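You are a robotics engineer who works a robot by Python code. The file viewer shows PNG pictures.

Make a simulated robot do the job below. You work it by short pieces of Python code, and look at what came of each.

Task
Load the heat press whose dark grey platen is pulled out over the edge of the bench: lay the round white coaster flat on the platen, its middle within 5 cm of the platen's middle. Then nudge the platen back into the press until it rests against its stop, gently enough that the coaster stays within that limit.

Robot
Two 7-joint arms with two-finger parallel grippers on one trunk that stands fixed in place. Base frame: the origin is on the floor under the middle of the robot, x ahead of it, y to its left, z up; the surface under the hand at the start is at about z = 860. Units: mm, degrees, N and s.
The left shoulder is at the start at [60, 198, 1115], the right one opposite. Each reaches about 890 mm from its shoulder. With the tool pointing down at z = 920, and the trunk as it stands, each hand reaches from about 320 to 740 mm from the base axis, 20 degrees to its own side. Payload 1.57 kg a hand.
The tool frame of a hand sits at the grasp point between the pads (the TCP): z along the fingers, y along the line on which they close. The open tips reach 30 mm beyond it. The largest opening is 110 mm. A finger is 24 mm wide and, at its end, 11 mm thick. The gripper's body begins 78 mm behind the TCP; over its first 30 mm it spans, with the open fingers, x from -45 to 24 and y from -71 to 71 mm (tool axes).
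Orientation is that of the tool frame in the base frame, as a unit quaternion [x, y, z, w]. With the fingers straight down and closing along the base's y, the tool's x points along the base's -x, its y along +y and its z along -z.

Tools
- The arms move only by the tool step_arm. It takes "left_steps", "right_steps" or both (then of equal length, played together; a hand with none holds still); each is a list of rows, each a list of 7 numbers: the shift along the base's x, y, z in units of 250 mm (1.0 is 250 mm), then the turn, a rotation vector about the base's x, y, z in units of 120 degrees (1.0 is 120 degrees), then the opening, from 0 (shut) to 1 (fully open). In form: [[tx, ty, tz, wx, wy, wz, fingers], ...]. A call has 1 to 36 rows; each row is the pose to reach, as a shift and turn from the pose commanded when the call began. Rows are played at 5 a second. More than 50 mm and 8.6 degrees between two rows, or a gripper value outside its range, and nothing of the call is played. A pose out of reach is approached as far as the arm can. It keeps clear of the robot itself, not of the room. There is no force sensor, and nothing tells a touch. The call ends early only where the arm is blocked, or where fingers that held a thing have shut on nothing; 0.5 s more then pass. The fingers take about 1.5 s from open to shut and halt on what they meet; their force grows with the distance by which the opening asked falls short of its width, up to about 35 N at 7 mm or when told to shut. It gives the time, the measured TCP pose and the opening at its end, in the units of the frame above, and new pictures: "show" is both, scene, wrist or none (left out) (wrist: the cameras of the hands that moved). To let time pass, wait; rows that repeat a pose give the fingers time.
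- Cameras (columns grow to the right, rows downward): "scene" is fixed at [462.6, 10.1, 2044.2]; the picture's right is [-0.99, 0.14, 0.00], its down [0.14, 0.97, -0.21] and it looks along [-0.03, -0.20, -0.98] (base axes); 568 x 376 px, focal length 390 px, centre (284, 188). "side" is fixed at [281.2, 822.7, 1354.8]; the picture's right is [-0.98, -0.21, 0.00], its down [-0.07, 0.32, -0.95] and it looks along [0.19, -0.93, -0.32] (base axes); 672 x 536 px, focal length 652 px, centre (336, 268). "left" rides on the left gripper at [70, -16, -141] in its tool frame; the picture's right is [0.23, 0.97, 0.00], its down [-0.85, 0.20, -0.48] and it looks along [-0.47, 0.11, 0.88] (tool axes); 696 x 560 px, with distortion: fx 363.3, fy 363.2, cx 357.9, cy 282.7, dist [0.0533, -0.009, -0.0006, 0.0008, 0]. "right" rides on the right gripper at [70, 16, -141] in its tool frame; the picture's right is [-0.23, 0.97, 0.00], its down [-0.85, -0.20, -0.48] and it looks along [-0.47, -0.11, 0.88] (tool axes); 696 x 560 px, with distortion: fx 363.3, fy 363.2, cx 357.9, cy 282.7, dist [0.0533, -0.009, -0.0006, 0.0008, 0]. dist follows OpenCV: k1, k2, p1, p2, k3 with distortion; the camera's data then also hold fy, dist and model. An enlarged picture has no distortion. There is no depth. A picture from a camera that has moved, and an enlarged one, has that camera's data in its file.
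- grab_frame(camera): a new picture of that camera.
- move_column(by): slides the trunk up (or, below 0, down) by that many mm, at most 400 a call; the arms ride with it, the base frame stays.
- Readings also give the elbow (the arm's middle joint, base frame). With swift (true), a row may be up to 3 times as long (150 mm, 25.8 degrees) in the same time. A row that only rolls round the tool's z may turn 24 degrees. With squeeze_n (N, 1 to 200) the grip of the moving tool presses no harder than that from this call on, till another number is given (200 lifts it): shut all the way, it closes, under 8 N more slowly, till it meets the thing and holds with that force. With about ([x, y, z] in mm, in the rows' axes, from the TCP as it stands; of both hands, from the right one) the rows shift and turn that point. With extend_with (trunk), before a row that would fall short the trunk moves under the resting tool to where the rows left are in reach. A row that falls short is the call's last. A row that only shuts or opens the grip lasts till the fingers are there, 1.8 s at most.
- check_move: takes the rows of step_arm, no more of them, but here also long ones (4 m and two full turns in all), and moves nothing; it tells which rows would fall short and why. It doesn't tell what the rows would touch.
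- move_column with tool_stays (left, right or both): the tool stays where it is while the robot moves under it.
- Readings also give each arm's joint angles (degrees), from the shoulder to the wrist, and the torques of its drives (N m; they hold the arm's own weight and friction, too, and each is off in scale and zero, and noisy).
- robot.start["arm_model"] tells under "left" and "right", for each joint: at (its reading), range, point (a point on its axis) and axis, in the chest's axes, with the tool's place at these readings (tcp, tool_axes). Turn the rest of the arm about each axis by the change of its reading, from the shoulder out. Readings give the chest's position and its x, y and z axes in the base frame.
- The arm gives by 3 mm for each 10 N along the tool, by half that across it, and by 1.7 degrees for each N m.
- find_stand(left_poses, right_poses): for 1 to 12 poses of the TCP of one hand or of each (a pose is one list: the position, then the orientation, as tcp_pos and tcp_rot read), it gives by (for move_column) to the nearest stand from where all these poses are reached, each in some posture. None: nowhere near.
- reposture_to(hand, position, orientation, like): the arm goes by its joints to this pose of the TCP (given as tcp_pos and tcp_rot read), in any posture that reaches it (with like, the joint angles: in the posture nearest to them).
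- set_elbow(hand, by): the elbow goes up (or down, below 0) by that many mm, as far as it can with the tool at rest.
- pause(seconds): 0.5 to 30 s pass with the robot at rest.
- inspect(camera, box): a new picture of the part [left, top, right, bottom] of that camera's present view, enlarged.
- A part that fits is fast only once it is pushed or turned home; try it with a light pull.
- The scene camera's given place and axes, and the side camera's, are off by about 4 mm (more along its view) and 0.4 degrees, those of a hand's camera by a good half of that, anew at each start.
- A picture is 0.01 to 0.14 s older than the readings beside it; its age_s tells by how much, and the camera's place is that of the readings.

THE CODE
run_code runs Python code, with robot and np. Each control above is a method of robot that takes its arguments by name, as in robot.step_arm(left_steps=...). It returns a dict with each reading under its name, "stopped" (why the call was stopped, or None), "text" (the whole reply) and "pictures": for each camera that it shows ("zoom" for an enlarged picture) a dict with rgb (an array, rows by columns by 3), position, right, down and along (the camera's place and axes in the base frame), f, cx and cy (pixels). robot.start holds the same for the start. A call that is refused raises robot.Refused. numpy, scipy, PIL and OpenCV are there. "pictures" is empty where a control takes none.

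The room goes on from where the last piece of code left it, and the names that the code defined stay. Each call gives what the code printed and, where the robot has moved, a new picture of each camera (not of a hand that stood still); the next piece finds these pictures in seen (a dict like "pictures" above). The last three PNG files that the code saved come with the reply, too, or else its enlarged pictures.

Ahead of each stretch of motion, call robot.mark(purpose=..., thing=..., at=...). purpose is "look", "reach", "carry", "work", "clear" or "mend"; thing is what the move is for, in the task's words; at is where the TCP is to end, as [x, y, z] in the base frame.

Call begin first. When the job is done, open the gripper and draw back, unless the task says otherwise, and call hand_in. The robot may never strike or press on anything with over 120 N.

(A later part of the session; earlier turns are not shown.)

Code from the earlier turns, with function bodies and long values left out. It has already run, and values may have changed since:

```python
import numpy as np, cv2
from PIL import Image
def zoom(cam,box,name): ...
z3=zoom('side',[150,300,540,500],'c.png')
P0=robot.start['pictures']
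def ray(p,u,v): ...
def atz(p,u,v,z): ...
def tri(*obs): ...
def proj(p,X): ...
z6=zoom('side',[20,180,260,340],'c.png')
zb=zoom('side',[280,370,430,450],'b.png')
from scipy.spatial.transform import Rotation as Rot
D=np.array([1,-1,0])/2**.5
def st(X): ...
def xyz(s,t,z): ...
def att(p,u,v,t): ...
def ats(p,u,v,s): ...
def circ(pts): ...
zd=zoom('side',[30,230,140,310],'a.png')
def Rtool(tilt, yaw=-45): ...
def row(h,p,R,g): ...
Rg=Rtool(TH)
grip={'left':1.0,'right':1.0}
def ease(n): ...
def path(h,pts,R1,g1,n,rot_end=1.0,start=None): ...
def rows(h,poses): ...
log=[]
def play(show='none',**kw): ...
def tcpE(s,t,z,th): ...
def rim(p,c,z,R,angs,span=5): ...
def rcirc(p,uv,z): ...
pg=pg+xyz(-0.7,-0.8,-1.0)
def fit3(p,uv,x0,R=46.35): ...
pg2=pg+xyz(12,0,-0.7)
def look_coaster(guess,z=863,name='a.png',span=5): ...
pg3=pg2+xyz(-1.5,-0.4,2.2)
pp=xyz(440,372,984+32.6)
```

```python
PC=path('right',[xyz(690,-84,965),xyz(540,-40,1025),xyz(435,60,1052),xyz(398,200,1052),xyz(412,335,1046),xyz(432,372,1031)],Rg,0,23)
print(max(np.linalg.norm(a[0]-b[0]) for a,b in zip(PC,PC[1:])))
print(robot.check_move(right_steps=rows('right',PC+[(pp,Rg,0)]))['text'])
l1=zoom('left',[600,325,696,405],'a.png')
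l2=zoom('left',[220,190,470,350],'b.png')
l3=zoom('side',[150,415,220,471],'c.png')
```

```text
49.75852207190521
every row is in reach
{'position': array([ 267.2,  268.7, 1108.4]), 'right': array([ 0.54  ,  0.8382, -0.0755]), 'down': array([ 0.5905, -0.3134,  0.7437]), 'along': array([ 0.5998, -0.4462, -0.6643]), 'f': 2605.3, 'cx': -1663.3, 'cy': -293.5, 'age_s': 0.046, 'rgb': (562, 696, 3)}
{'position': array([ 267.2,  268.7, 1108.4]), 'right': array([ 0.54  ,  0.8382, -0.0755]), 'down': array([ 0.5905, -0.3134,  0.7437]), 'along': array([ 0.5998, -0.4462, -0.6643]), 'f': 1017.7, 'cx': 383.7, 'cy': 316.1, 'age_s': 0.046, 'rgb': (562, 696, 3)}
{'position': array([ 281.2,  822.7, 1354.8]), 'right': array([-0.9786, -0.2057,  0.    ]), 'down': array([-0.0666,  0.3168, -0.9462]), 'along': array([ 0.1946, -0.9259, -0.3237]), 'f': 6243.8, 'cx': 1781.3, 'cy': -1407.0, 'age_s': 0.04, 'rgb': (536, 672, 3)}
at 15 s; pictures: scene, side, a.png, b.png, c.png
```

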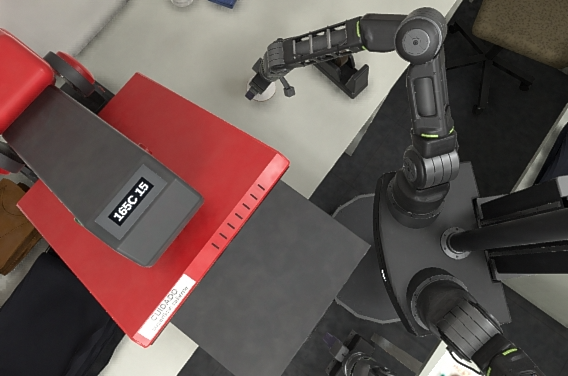

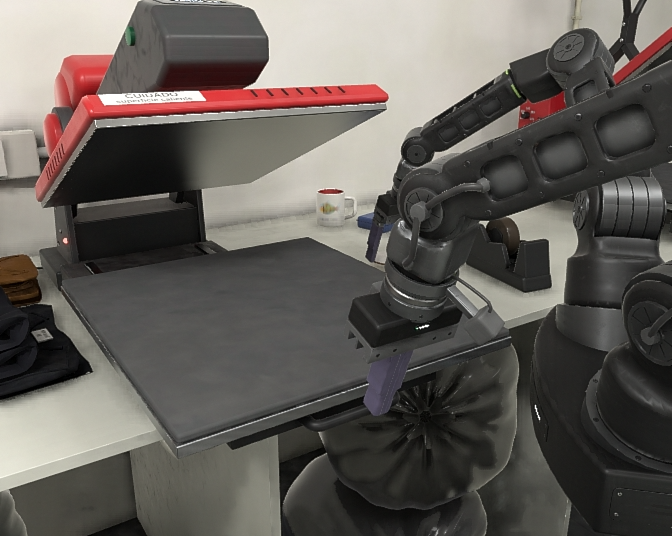

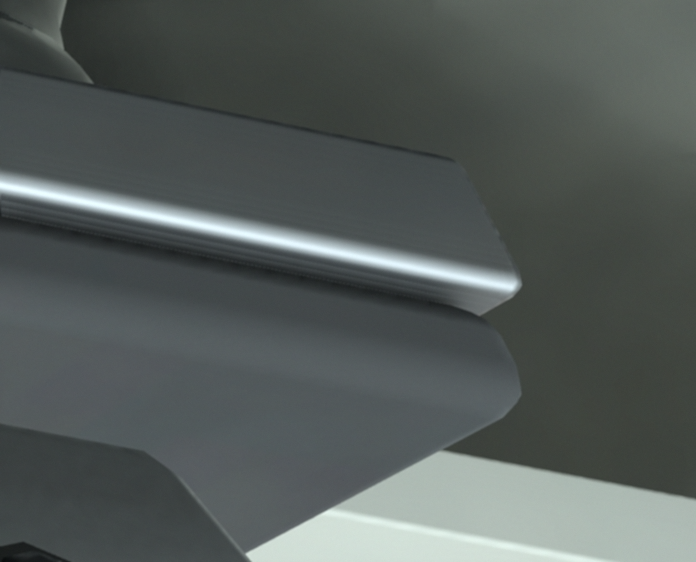

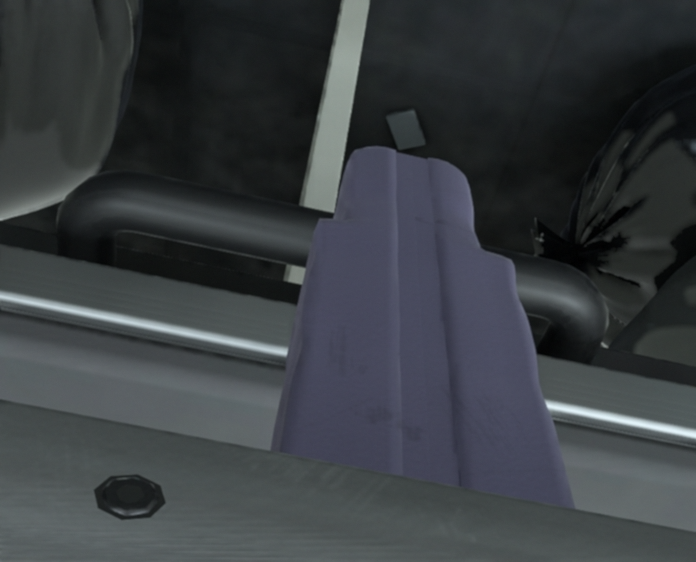

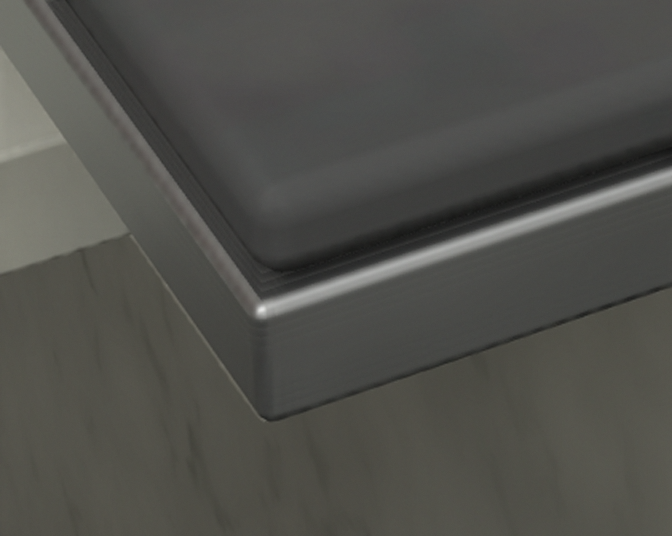

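```python
def T(*o): x,e=tri(*o);return st(x),e
print('plate top corner',T((l1,516,286),(l3,261,311)))
print('plate bottom corner',T((l1,455,160),(l3,268,420)))
print('pad top corner',T((l1,510,400),(l3,266,196)),T((l1,515,398),(P0['left'],618.5,335.5)),T((l1,513,399),(l3,266,198),(P0['left'],618.5,335.5)))
print('handle R',T((l2,105,205),(zb,505,222)),'L',T((l2,570,300),(zb,168,338)))
```

```text
plate top corner (array([167.4, 609.2, 975.6]), [1.1, 1.1])
plate bottom corner (array([167.2, 609.5, 962.5]), [1.3, 1.3])
pad top corner (array([171.1, 606.4, 986. ]), [1.5, 1.5]) (array([172.6, 610. , 982.8]), [0.0, 0.0]) (array([172.4, 607. , 985.3]), [1.9, 1.5, 1.1])
handle R (array([166.4, 338.2, 943.4]), [1.4, 1.4]) L (array([165., 447., 945.]), [1.7, 1.7])
at 15 s; pictures: none, as the robot has not moved
```

```python
PC=path('right',[xyz(690,-84,965),xyz(540,-40,1025),xyz(435,60,1052),xyz(398,200,1052),xyz(412,335,1046),xyz(432,372,1031)],Rg,0,25)
r=play(right=PC)
y6=look_coaster(xyz(429,374,0),z=1001,span=8)
l3=zoom('side',[180,20,440,330],'b.png')
l4=zoom('scene',[160,170,380,370],'c.png')
```

```text
right cmd [ 568.5  -42.4 1031. ] [ 432.  372. 1031.] meas [ 430.4  370.9 1031.3] rot err [0.02 0.07 0.35]
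stopped None
time_s: 21.2
left_tcp_pos: [360.6, 198.3, 999.2]
left_tcp_rot: [0.377, 0.909, -0.067, 0.161]
left_finger_gap: 0.0
left_joint angles: [-52.8, -24.3, -49.6, 143.3, -36.3, 44.3, -19.4]
left_joint torques: [-1.66, 2.53, 4.9, -4.89, 0.1, -0.29, -0.03]
left_elbow: [20.9, 391.4, 1354.1]
right_tcp_pos: [566.6, -42.1, 1031.3]
right_tcp_rot: [0.374, 0.911, -0.066, 0.16]
right_finger_gap: 91.3
right_joint angles: [108.2, -60.8, 110.6, 87.3, 20.9, 59.5, 52.3]
right_joint torques: [-2.63, 14.78, -6.26, -7.69, -0.33, -0.4, -0.06]
right_elbow: [178.0, -10.3, 1333.1]
right joints allow a turn about the tool's z of: [130.0, -250.0]
trunk travel left (down, up): [-563.0, 27.0]
chest position: [2.0, 1.4, 1115.4]
chest axes: [[1.0, 0.0, -0.0011], [0.0, 1.0, -0.0011], [0.0011, 0.0011, 1.0]]
coaster (array([ 428.1,  372.5, 1001.8]), array([0.21, 0.08]), np.float64(0.03)) 76
{'position': array([ 281.2,  822.7, 1354.8]), 'right': array([-0.9786, -0.2057,  0.    ]), 'down': array([-0.0666,  0.3168, -0.9462]), 'along': array([ 0.1946, -0.9259, -0.3237]), 'f': 1127.9, 'cx': 381.0, 'cy': 428.8, 'age_s': 0.031, 'rgb': (536, 672, 3)}
{'position': array([ 462.6,   10.1, 2044.2]), 'right': array([-0.9895,  0.1448,  0.    ]), 'down': array([ 0.1417,  0.968 , -0.207 ]), 'along': array([-0.03  , -0.2049, -0.9783]), 'f': 733.8, 'cx': 310.3, 'cy': 33.8, 'age_s': 0.023, 'rgb': (376, 568, 3)}
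at 21 s; pictures: scene, right, side, a.png, b.png, c.png
```

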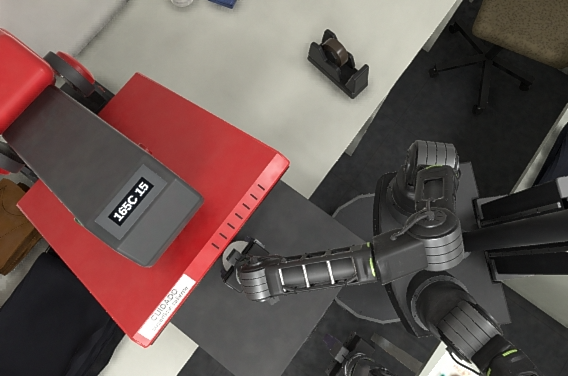

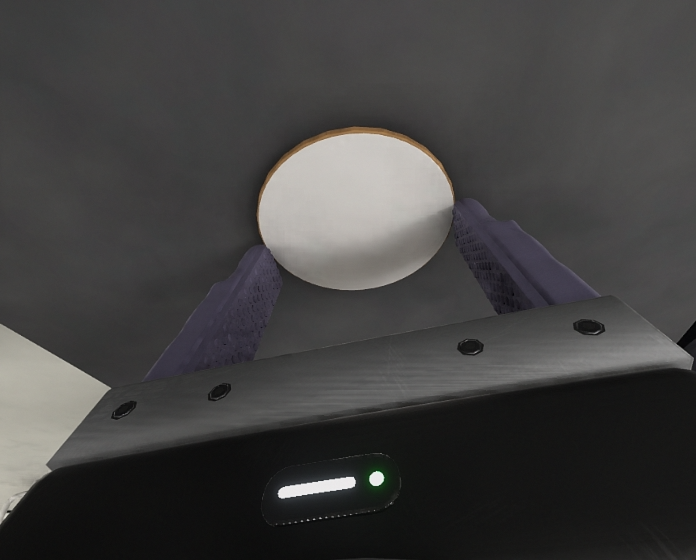

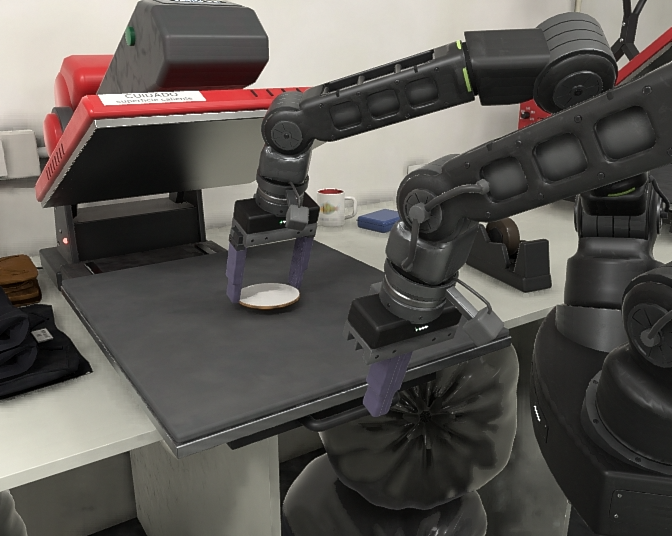

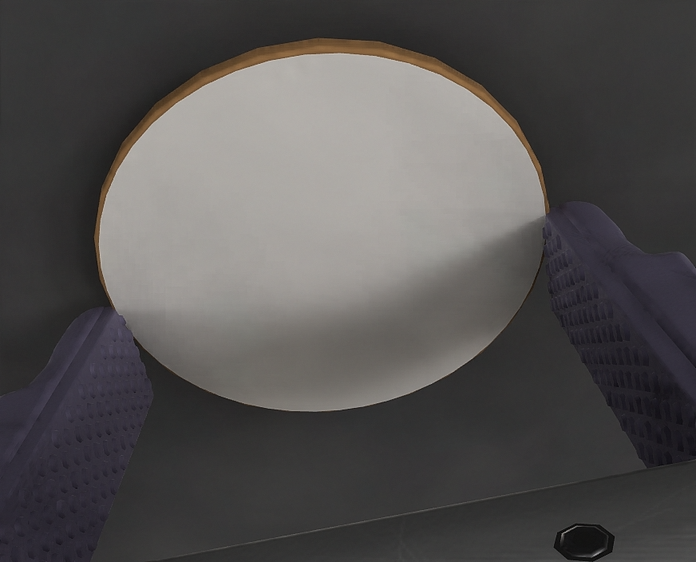

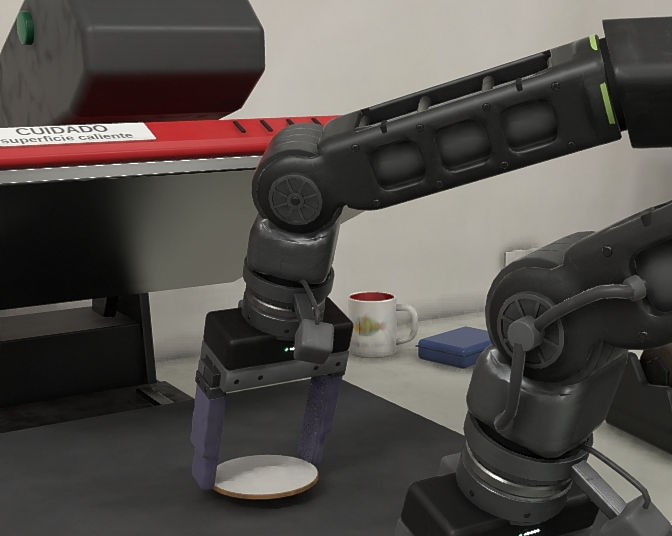

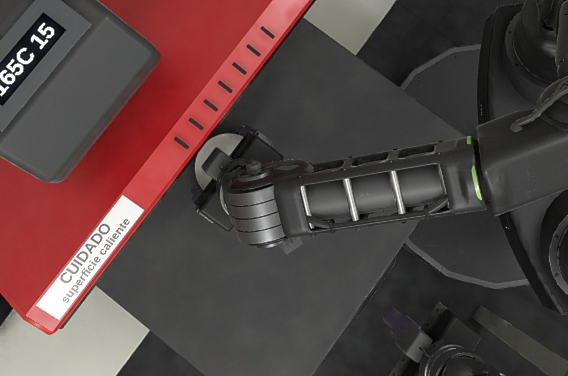

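```python
pp=xyz(446,373,1016.5)
r=play(right=path('right',[xyz(443,373,1023),pp],Rg,0,5))
y6=look_coaster(xyz(443,374,0),z=987,span=8)
l3=zoom('side',[205,255,305,335],'b.png')
```

```text
right cmd [ 579.1  -51.6 1016.5] [ 446.   373.  1016.5] meas [ 444.7  371.7 1017.6] rot err [-0.23  0.05  0.32]
stopped None
time_s: 22.6
left_tcp_pos: [360.5, 198.3, 999.3]
left_tcp_rot: [0.377, 0.909, -0.067, 0.161]
left_finger_gap: 0.0
left_joint angles: [-52.8, -24.3, -49.6, 143.3, -36.3, 44.3, -19.4]
left_joint torques: [-2.01, 3.08, 4.81, -4.9, 0.08, -0.33, -0.02]
left_elbow: [20.9, 391.4, 1354.1]
right_tcp_pos: [577.3, -51.6, 1017.6]
right_tcp_rot: [0.374, 0.911, -0.068, 0.161]
right_finger_gap: 91.3
right_joint angles: [110.8, -61.7, 111.5, 86.7, 21.6, 57.8, 51.1]
right_joint torques: [-2.99, 13.79, -5.38, -6.83, -0.01, -0.19, 0.05]
right_elbow: [189.3, -11.7, 1325.6]
right joints allow a turn about the tool's z of: [140.0, -250.0]
trunk travel left (down, up): [-563.0, 27.0]
chest position: [2.0, 1.4, 1115.4]
chest axes: [[1.0, 0.0, -0.0011], [0.0, 1.0, -0.0011], [0.0011, 0.0011, 1.0]]
coaster (array([443.6, 373.9, 987.4]), array([0.04, 0.09]), np.float64(0.03)) 68
{'position': array([ 281.2,  822.7, 1354.8]), 'right': array([-0.9786, -0.2057,  0.    ]), 'down': array([-0.0666,  0.3168, -0.9462]), 'along': array([ 0.1946, -0.9259, -0.3237]), 'f': 4370.7, 'cx': 878.7, 'cy': 87.1, 'age_s': 0.033, 'rgb': (536, 672, 3)}
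at 23 s; pictures: scene, right, side, a.png, b.png
```

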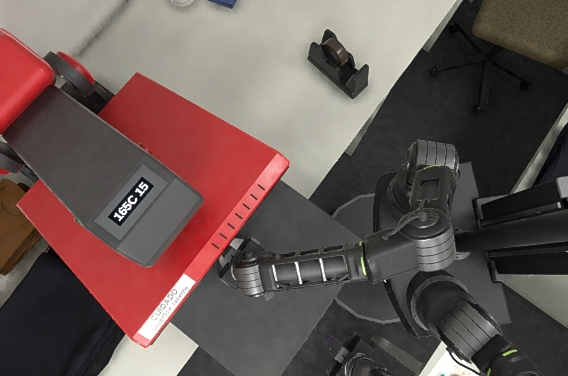

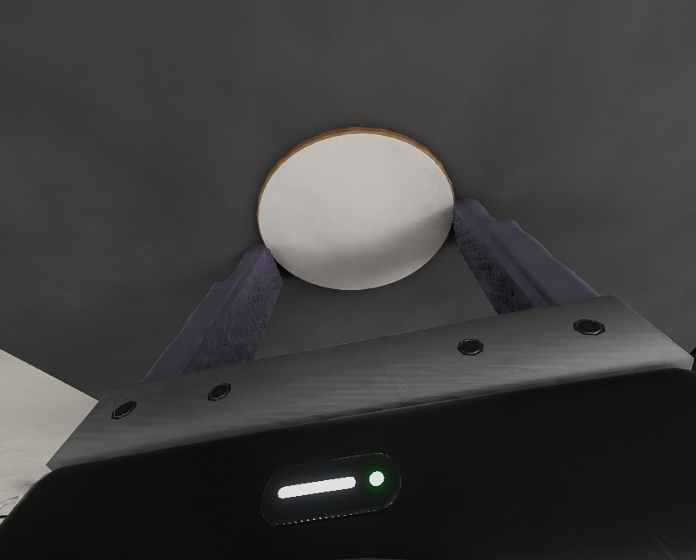

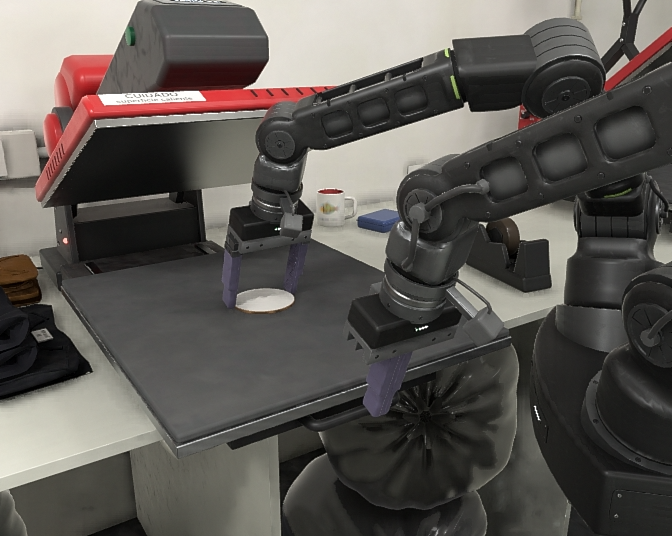

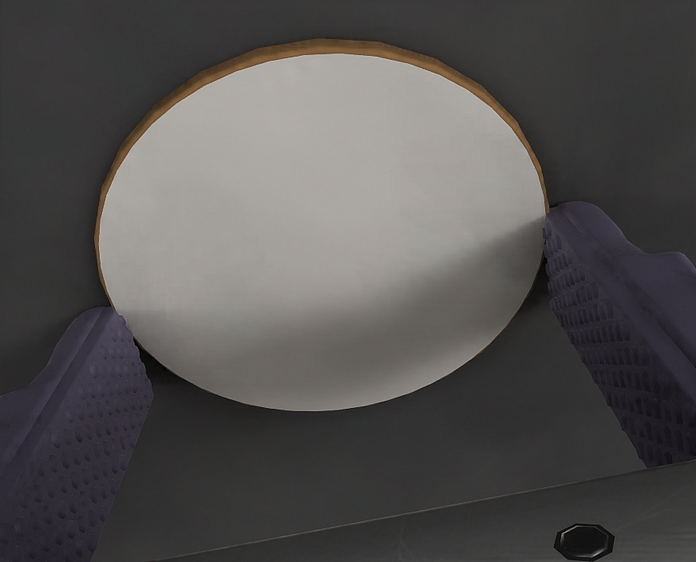

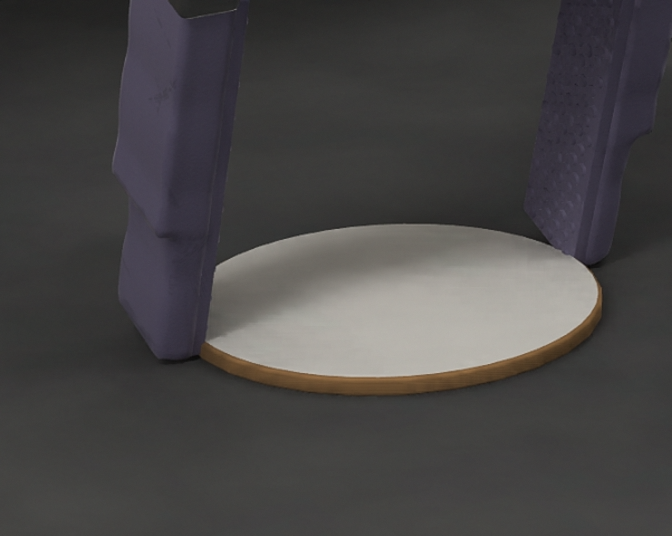

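```python
park=xyz(392,115,1078)
grip['right']=1.0
PB=[(pp+[0,0,1],Rg,0.92),(pp+[0,0,2],Rg,1.0),(pp+[0,0,3],Rg,1.0)]+path('right',[xyz(432,372,1048),xyz(402,310,1070),park],Rg,1,12,start=(pp+[0,0,3],Rg))
t=robot.check_move(right_steps=rows('right',PB))['text'];print(t)
if t.startswith('every'):
    robot.mark(purpose='clear',thing='round white coaster',at=park.round().tolist())
    r=play(right=PB)
    k1=zoom('side',[205,255,305,335],'a.png')
    k2=zoom('scene',[200,225,280,285],'b.png')
```

```text
every row is in reach
right cmd [ 358.5 -195.9 1078. ] [ 392.  115. 1078.] meas [ 388.7  113.8 1076.5] rot err [-0.33  0.09  0.31]
stopped None
time_s: 27.0
left_tcp_pos: [360.7, 200.1, 999.2]
left_tcp_rot: [0.377, 0.91, -0.067, 0.162]
left_finger_gap: 0.0
left_joint angles: [-52.8, -24.2, -49.6, 143.4, -36.3, 44.2, -19.4]
left_joint torques: [-1.85, 2.79, 5.05, -4.91, 0.13, -0.3, -0.03]
left_elbow: [20.9, 391.4, 1354.1]
right_tcp_pos: [355.3, -194.4, 1076.5]
right_tcp_rot: [0.374, 0.911, -0.069, 0.161]
right_finger_gap: 110.2
right_joint angles: [56.7, -44.6, 63.9, 135.8, 5.8, 53.0, 43.1]
right_joint torques: [-0.22, 1.61, -2.88, -9.42, -0.23, -0.41, 0.04]
right_elbow: [-26.6, -99.5, 1397.0]
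right joints allow a turn about the tool's z of: [0.0, -260.0]
trunk travel left (down, up): [-563.0, 27.0]
chest position: [0.9, 0.8, 1115.4]
chest axes: [[1.0, 0.0, -0.0004], [0.0, 1.0, -0.0007], [0.0004, 0.0007, 1.0]]
{'position': array([ 281.2,  822.7, 1354.8]), 'right': array([-0.9786, -0.2057,  0.    ]), 'down': array([-0.0666,  0.3168, -0.9462]), 'along': array([ 0.1946, -0.9259, -0.3237]), 'f': 4370.7, 'cx': 878.7, 'cy': 87.1, 'age_s': 0.039, 'rgb': (536, 672, 3)}
{'position': array([ 462.6,   10.1, 2044.2]), 'right': array([-0.9895,  0.1448,  0.    ]), 'down': array([ 0.1417,  0.968 , -0.207 ]), 'along': array([-0.03  , -0.2049, -0.9783]), 'f': 2445.9, 'cx': 559.7, 'cy': -231.9, 'age_s': 0.031, 'rgb': (376, 568, 3)}
at 27 s; pictures: scene, right, side, a.png, b.png
```

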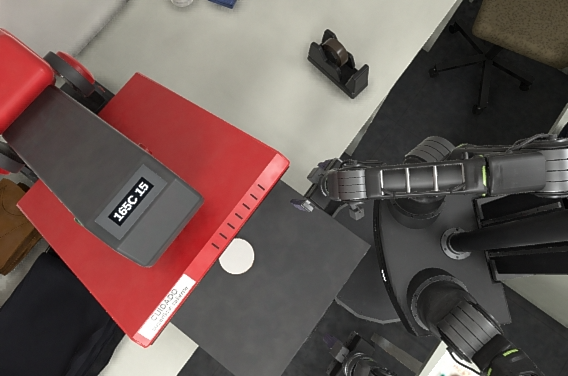

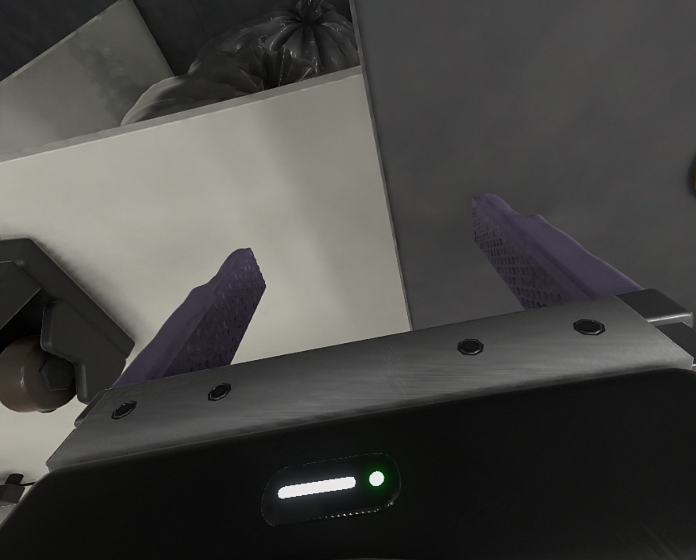

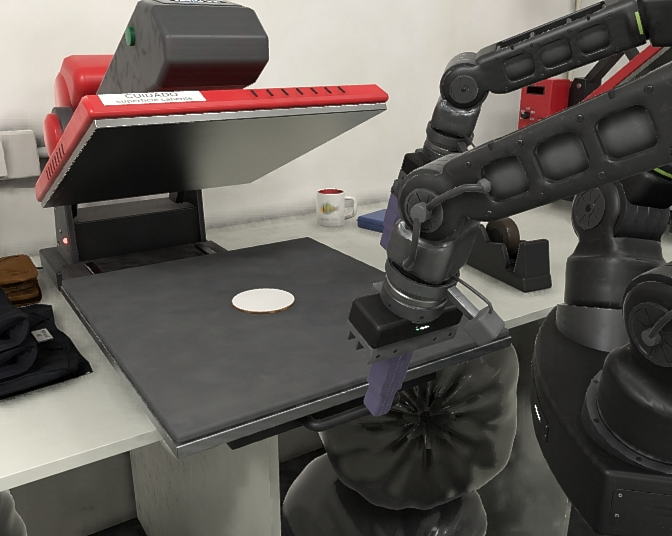

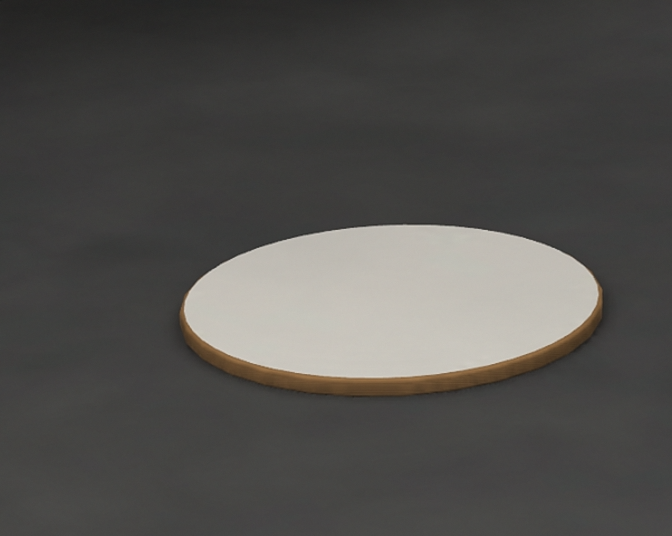

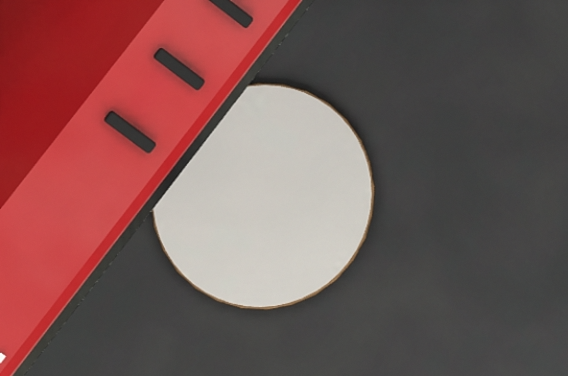

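```python
k3=zoom('side',[270,215,350,279],'a.png')
cs=circ([atz(k1,*q,989) for q in [(400,224),(184,313),(598,292),(380,377)]]);print(cs,st([*cs[0][:2],0]))
cc=[atz(z3,618,183,985),atz(l3 if False else z3,47,371,985),atz(z6,120,325,985),atz(seen['side'],308,237,985)]
print([st(c) for c in cc],st(np.mean(cc,0)))
def th_of(s): return float(np.interp(s,[165,360],[20,36]))
def pushpose(s,z=969.5): return (tcpE(s,394,z,th_of(s)),Rtool(th_of(s)),0)
ss=[143,151,159,165,170,176,184,194,206,220,235,250,265,280,295,309,322,334,344,352,359,364,367]
PP=[pushpose(s,float(np.interp(s,[138,155],[975,969.5]))) for s in ss]
print(robot.check_move(left_steps=rows('left',PP+[pushpose(420),pushpose(470)]))['text'])
k4=zoom('side',[20,50,170,220],'b.png')
k5=zoom('scene',[0,30,200,230],'c.png')
print('head back',T((P0['scene'],17,205),(P0['side'],38,185)))
```

```text
{'position': array([ 281.2,  822.7, 1354.8]), 'right': array([-0.9786, -0.2057,  0.    ]), 'down': array([-0.0666,  0.3168, -0.9462]), 'along': array([ 0.1946, -0.9259, -0.3237]), 'f': 5463.3, 'cx': 553.8, 'cy': 443.9, 'age_s': 0.039, 'rgb': (536, 672, 3)}
(array([578.9, -57. ,  46.8]), np.float64(0.16)) [449.6 369.    0. ]
[array([170.5, 138. , 985. ]), array([167.5, 608.7, 985. ]), array([716.9, 604. , 985. ]), array([716.5, 131.1, 985. ])] [442.9 370.4 985. ]
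every row is in reach
{'position': array([ 281.2,  822.7, 1354.8]), 'right': array([-0.9786, -0.2057,  0.    ]), 'down': array([-0.0666,  0.3168, -0.9462]), 'along': array([ 0.1946, -0.9259, -0.3237]), 'f': 2056.8, 'cx': 1059.4, 'cy': 687.3, 'age_s': 0.039, 'rgb': (536, 672, 3)}
{'position': array([ 462.6,   10.1, 2044.2]), 'right': array([-0.9895,  0.1448,  0.    ]), 'down': array([ 0.1417,  0.968 , -0.207 ]), 'along': array([-0.03  , -0.2049, -0.9783]), 'f': 733.8, 'cx': 533.9, 'cy': 297.0, 'age_s': 0.031, 'rgb': (376, 568, 3)}
head back (array([ 931.4,  592.6, 1108.3]), [4.0, 4.0])
at 27 s; pictures: scene, side, a.png, b.png, c.png
```

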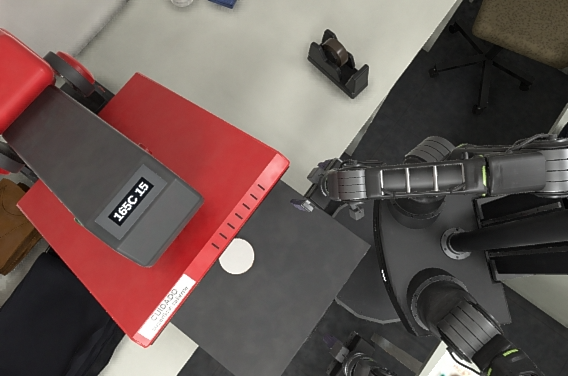

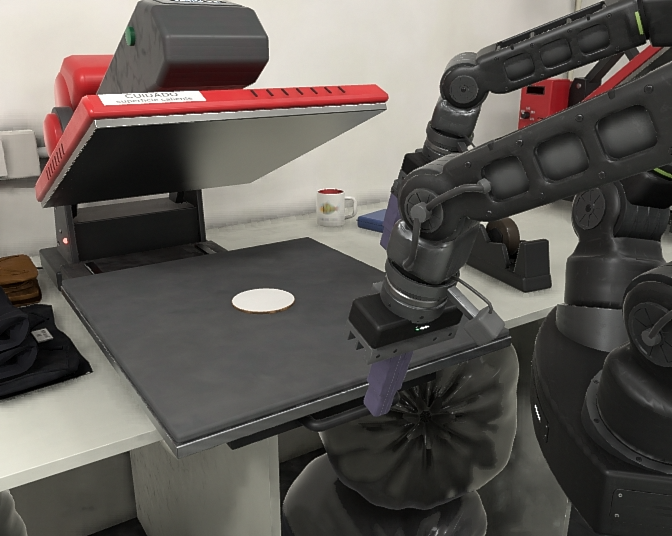

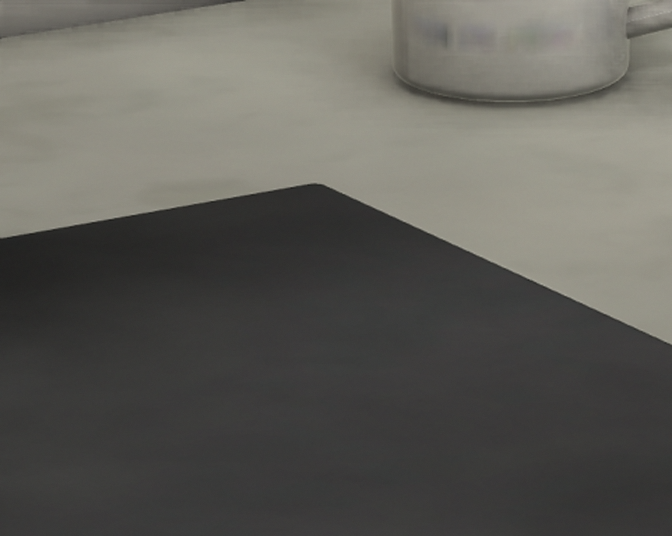

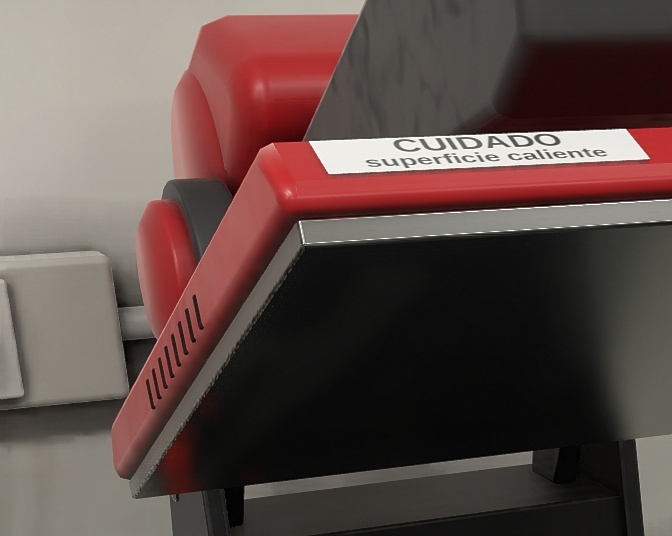

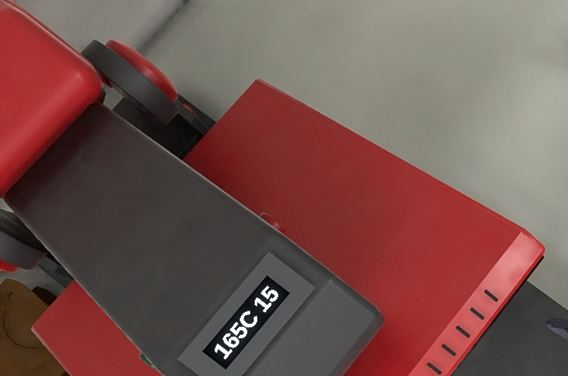

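```python
ss=[143,151,159,165,170,176,184,194,206,220,235,250,265,280,295,309,322,333,342,349,354,357]
PP=[pushpose(s,float(np.interp(s,[138,155],[975,969.5]))) for s in ss]
robot.mark(purpose='work',thing='platen',at=pushpose(405)[0].round().tolist())
r=play(left=PP)
def Emeas(r): return st(np.array(r['left_tcp_pos'])+Rot.from_quat(r['left_tcp_rot']).apply([-12,0,30]))
print(Emeas(r))
k6=zoom('side',[10,190,260,390],'a.png')
```

```text
left cmd [511.8  45.4 986.8] [329.7 394.  986.8] meas [325.4 395.3 986.3] rot err [ 0.23  0.36 -0.08]
stopped None
time_s: 31.8
left_tcp_pos: [509.6, 49.4, 986.3]
left_tcp_rot: [0.365, 0.88, -0.117, 0.28]
left_finger_gap: 0.0
left_joint angles: [-44.1, 19.1, -35.5, 125.3, 41.6, 17.7, -74.4]
left_joint torques: [-8.39, -10.23, 3.36, -8.15, 0.57, -0.36, 0.05]
left_elbow: [165.1, 224.0, 1406.0]
right_tcp_pos: [357.0, -194.4, 1077.0]
right_tcp_rot: [0.374, 0.911, -0.069, 0.161]
right_finger_gap: 110.2
right_joint angles: [56.8, -44.5, 64.0, 135.7, 5.8, 53.0, 43.1]
right_joint torques: [-0.48, 1.63, -2.67, -9.21, -0.3, -0.35, 0.0]
right_elbow: [-25.4, -100.0, 1396.8]
left joints allow a turn about the tool's z of: [190.0, -270.0]
trunk travel left (down, up): [-563.0, 27.0]
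chest position: [1.2, 0.7, 1115.4]
chest axes: [[1.0, 0.0, -0.0006], [0.0, 1.0, -0.0007], [0.0006, 0.0007, 1.0]]
[352.6 395.2 968.8]
{'position': array([ 281.2,  822.7, 1354.8]), 'right': array([-0.9786, -0.2057,  0.    ]), 'down': array([-0.0666,  0.3168, -0.9462]), 'along': array([ 0.1946, -0.9259, -0.3237]), 'f': 1748.3, 'cx': 874.7, 'cy': 209.0, 'age_s': 0.029, 'rgb': (536, 672, 3)}
at 32 s; pictures: scene, left, side, a.png
```

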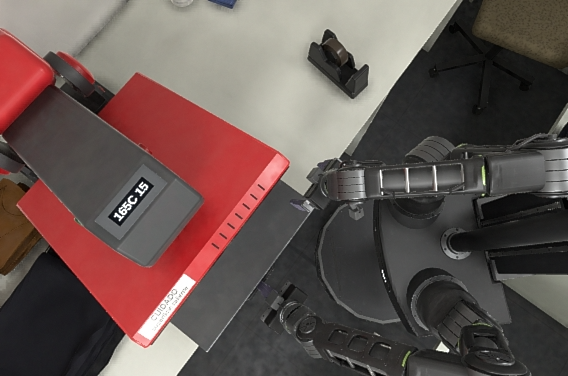

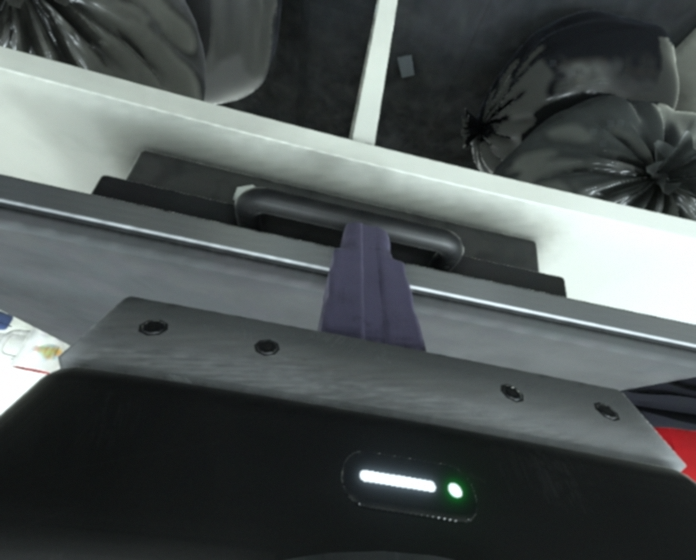

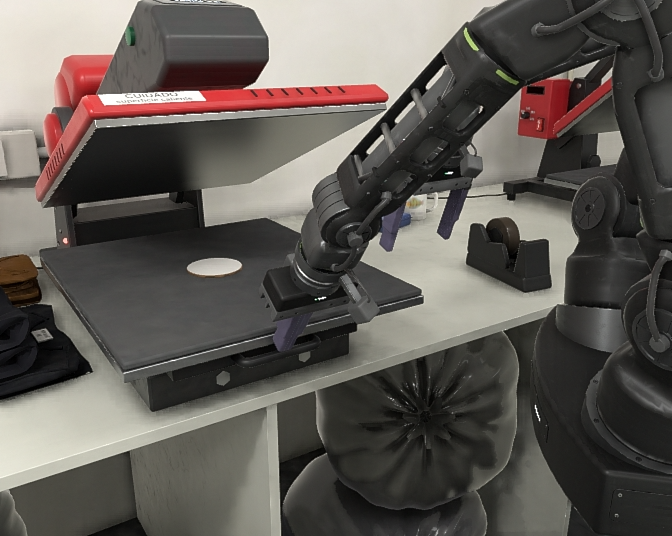

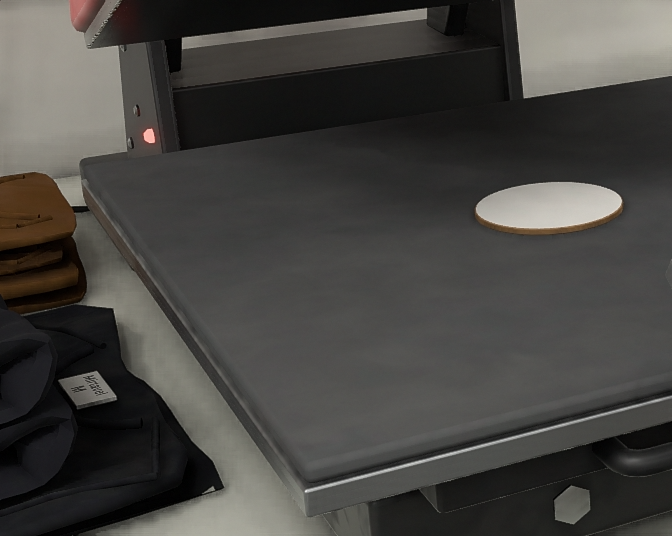

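```python
k7=zoom('side',[110,335,240,425],'a.png')
k8=zoom('left',[80,120,360,300],'b.png')
sd=seen['side']
print('base front bottom',st(atz(sd,151,411,860)),st(atz(sd,349,354,860)),st(atz(seen['left'],142,151,860)),st(atz(seen['left'],536,241,860)))
print('carriage',T((seen['left'],565,278),(k6,441,513)))
print('plate FL',st(atz(k6,305,492,975.6)),'was',st(atz(l3,0,0,975.6)) if False else '', 'BL',st(atz(k6,83,160,985)))
print('foot',st(atz(zd,183,399,860)),'top',st(att(zd,175,283,st(atz(zd,183,399,860))[1])))
tb=st(atz(sd,151,411,860))[1]
print('base back top',st(att(zd,190,240,tb)))
print('coaster',st([*circ([atz(k6,*q,989) for q in [(475,210),(622,201),(550,182),(545,229)]])[0][:2],0]))
```

```text
{'position': array([ 281.2,  822.7, 1354.8]), 'right': array([-0.9786, -0.2057,  0.    ]), 'down': array([-0.0666,  0.3168, -0.9462]), 'along': array([ 0.1946, -0.9259, -0.3237]), 'f': 3372.1, 'cx': 1168.2, 'cy': -311.0, 'age_s': 0.029, 'rgb': (536, 672, 3)}
{'position': array([ 399.6,  134.7, 1061. ]), 'right': array([ 0.5577,  0.8197, -0.1308]), 'down': array([ 0.4385, -0.1571,  0.8849]), 'along': array([ 0.7048, -0.5508, -0.4469]), 'f': 925.5, 'cx': 690.5, 'cy': 463.8, 'age_s': 0.035, 'rgb': (562, 696, 3)}
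base front bottom [444.3 556.2 860. ] [439.9 217.3 860. ] [435.9 222.7 860. ] [434.5 561.4 860. ]
carriage (array([380.1, 539. , 930.7]), [1.0, 1.0])
plate FL [353.9 609.1 975.6] was  BL [920.4 602.8 985. ]
foot [1019.5  564.3  860. ] top [1001.   564.3  908.1]
base back top [1009.9  556.2  919.5]
coaster [636. 369.   0.]
at 32 s; pictures: a.png, b.png
```

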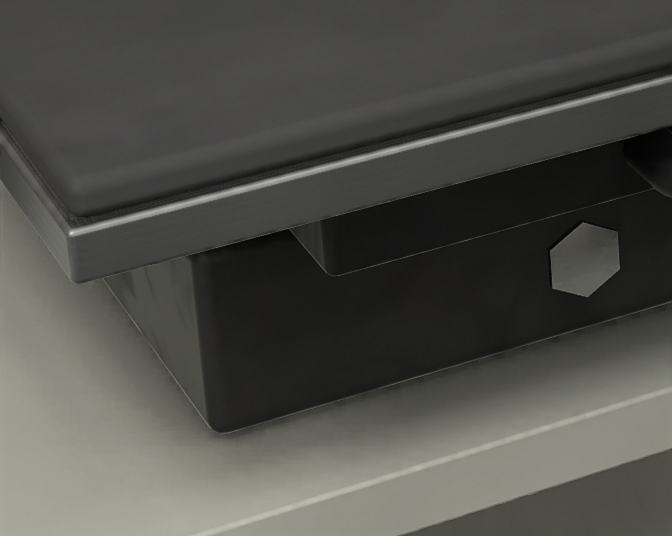

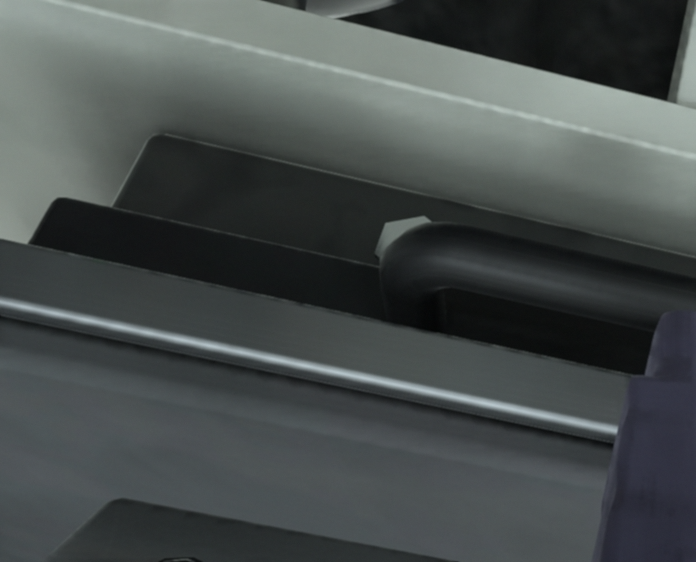

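```python
import io,contextlib
s=357
for i in range(10):
    with contextlib.redirect_stdout(io.StringIO()):
        r=play(left=[pushpose(s+5),pushpose(s+10)])
    s+=10
    e=Emeas(r);lag=s-e[0]
    print(s,e,round(lag,1),r['left_joint torques'],r['chest position'],r['stopped'],r['time_s'])
    if lag>7.5 or r['stopped']: break
k6=zoom('side',[10,190,260,390],'a.png')
```

```text
367 [363.6 395.4 968.5] 3.4 [-6.01, -9.22, 3.14, -7.91, 0.61, -0.36, -0.03] [0.9, 0.7, 1115.0] None 32.6
377 [372.8 394.4 968.8] 4.2 [-7.77, -11.17, 2.93, -7.75, 0.6, -0.44, -0.02] [1.3, 0.5, 1114.9] None 33.3
387 [384.6 394.9 969.5] 2.4 [-7.25, -11.59, 3.02, -8.28, 0.77, -0.54, -0.07] [1.3, 0.5, 1115.0] None 34.0
397 [388.  393.8 968.8] 9.0 [-10.89, -11.42, 4.78, -12.46, 1.33, -1.09, 0.07] [-0.8, 1.4, 1115.6] None 34.6
{'position': array([ 281.2,  822.7, 1354.8]), 'right': array([-0.9786, -0.2057,  0.    ]), 'down': array([-0.0666,  0.3168, -0.9462]), 'along': array([ 0.1946, -0.9259, -0.3237]), 'f': 1748.3, 'cx': 874.7, 'cy': 209.0, 'age_s': 0.049, 'rgb': (536, 672, 3)}
at 35 s; pictures: scene, left, side, a.png
```

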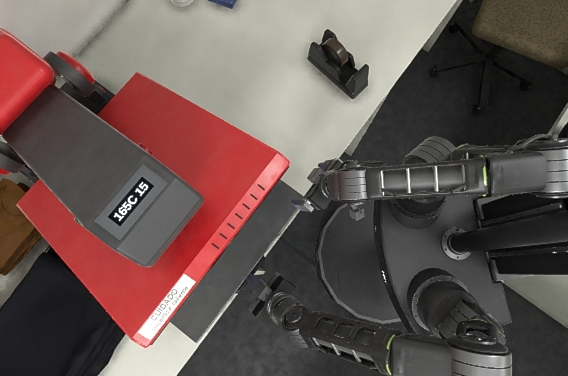

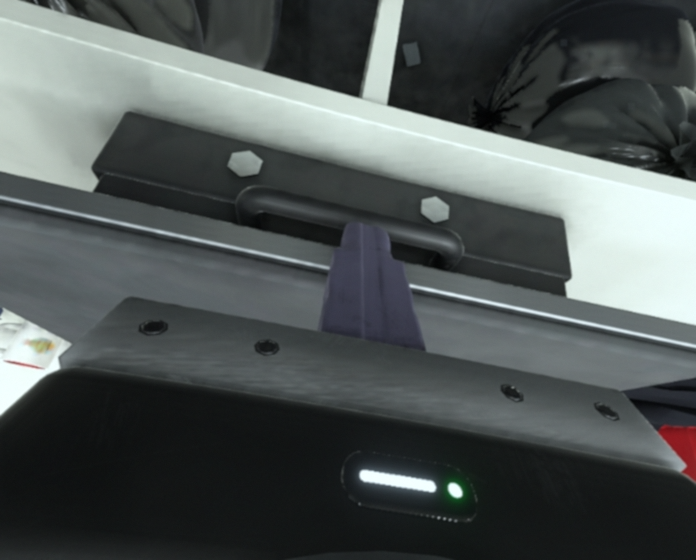

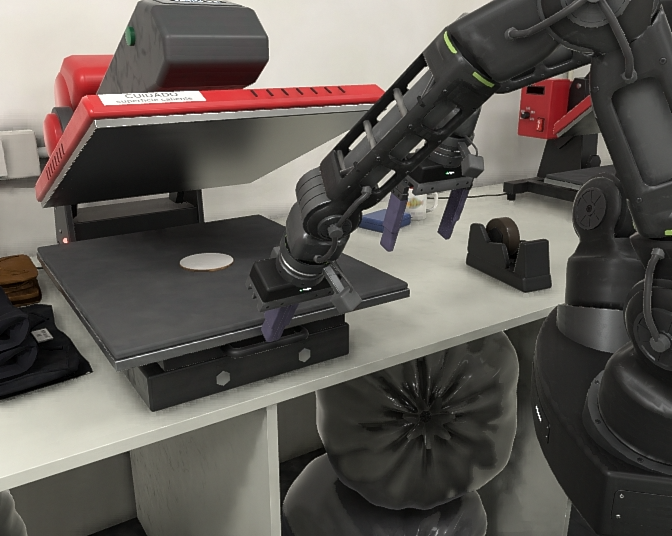

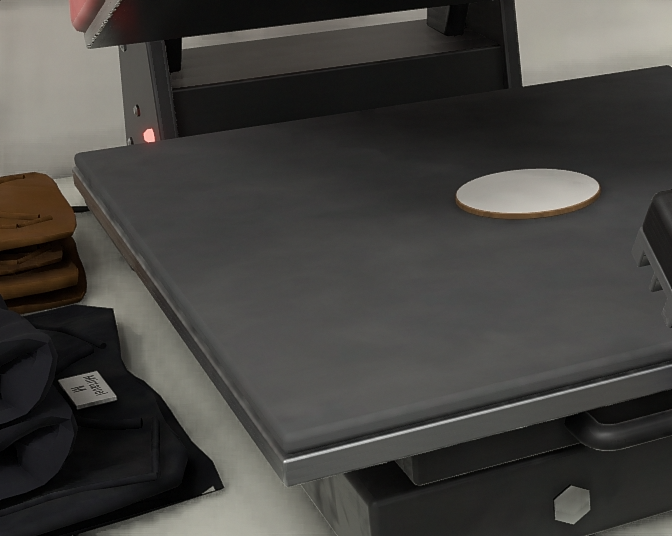

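```python
k7=zoom('side',[100,335,230,425],'a.png')
k8=zoom('left',[480,180,620,320],'b.png')
print('plate FL',st(atz(k6,284,461,975.6)))
print('base bottom',T((seen['left'],564,218),(seen['side'],152,411)),T((seen['left'],127,112),(seen['side'],349,354)))
print('base top',T((seen['left'],571,277),(k6,371,503)))
print('carriage',T((seen['left'],565,281),(k6,417,485)))
print('bolt',T((seen['left'],435,209),(k6,572,505)))
print('coaster',st([*circ([atz(k6,*q,989) for q in [(456,196),(599,186),(530,169),(525,213)]])[0][:2],0]))
def jac(h,q):
    m=robot.start['arm_model'][h];R=Rot.identity();t=np.zeros(3);A=[];Pn=[]
    for a,p,q0,qi in zip(m['axis'],m['point'],m['at'],q):
        a=R.apply(a);p=R.apply(p)+t;A.append(a);Pn.append(p)
        Q=Rot.from_rotvec(a*np.radians(qi-q0));R=Q*R;t=Q.apply(t-p)+p
    tip=R.apply(np.array(m['tcp'])+[12,0,-30])+t
    return np.array([np.cross(a,tip-p) for a,p in zip(A,Pn)])/1000
J=jac('left',log[-1]['left_joint angles'])
dt=np.array(log[-1]['left_joint torques'])-np.array(log[-2]['left_joint torques'])
print('extra force',st(np.linalg.lstsq(J,dt,rcond=None)[0]),(J@D).round(3))
```

```text
{'position': array([ 281.2,  822.7, 1354.8]), 'right': array([-0.9786, -0.2057,  0.    ]), 'down': array([-0.0666,  0.3168, -0.9462]), 'along': array([ 0.1946, -0.9259, -0.3237]), 'f': 3372.1, 'cx': 1219.9, 'cy': -311.0, 'age_s': 0.049, 'rgb': (536, 672, 3)}
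{'position': array([ 424.4,  110.7, 1060.9]), 'right': array([ 0.5578,  0.8187, -0.136 ]), 'down': array([ 0.4413, -0.1538,  0.8841]), 'along': array([ 0.7029, -0.5532, -0.447 ]), 'f': 1471.3, 'cx': -413.9, 'cy': 411.5, 'age_s': 0.055, 'rgb': (562, 696, 3)}
plate FL [390.1 608.6 975.6]
base bottom (array([430.8, 557.6, 865.1]), [2.2, 2.2]) (array([421.7, 231.4, 871.2]), [1.3, 1.3])
base top (array([432.6, 558. , 917. ]), [2.1, 2.1])
carriage (array([415.4, 539. , 931.2]), [0.5, 0.5])
bolt (array([426.1, 450.7, 887.8]), [1.4, 1.4])
coaster [671.5 368.8   0. ]
extra force [13.8  0.6 -2.5] [-0.235 -0.091  0.235 -0.349  0.071 -0.062 -0.   ]
at 35 s; pictures: a.png, b.png
```

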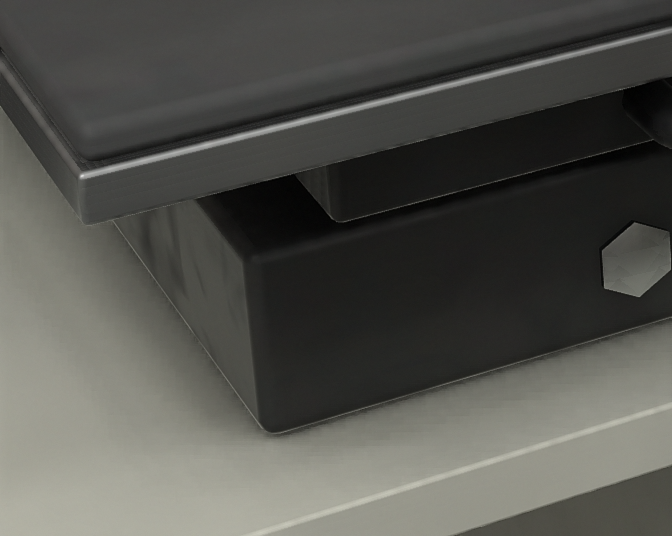

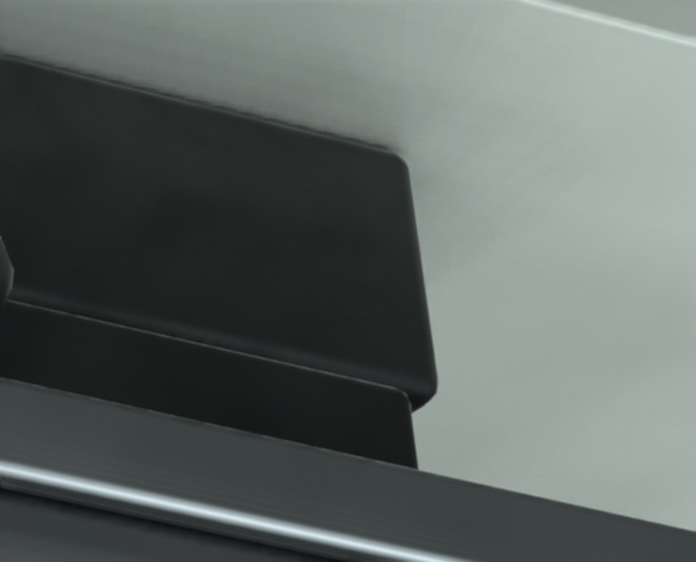

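```python
with contextlib.redirect_stdout(io.StringIO()):
    r=play(left=[pushpose(400),pushpose(403.5)])
print(Emeas(r),r['left_joint torques'],r['stopped'])
dt=np.array(log[-1]['left_joint torques'])-np.array(log[-3]['left_joint torques'])
print('extra force',st(np.linalg.lstsq(J,dt,rcond=None)[0]))
k9=zoom('side',[100,335,230,425],'a.png')
def shift(a,b,box=(30,120,200,215)):
    x0,y0,x1,y1=box
    m=cv2.matchTemplate(b['rgb'],a['rgb'][y0:y1,x0:x1],cv2.TM_CCOEFF_NORMED);_,v,_,l=cv2.minMaxLoc(m);return l[0]-x0,l[1]-y0,round(v,3)
print(shift(k7,k9))
```

```text
[388.  393.9 968.9] [-14.12, -11.96, 7.76, -15.9, 2.06, -1.74, 0.08] None
extra force [25.6 -0.3 -3.4]
{'position': array([ 281.2,  822.7, 1354.8]), 'right': array([-0.9786, -0.2057,  0.    ]), 'down': array([-0.0666,  0.3168, -0.9462]), 'along': array([ 0.1946, -0.9259, -0.3237]), 'f': 3372.1, 'cx': 1219.9, 'cy': -311.0, 'age_s': 0.05, 'rgb': (536, 672, 3)}
(0, 0, 0.999)
at 35 s; pictures: scene, side, a.png
```

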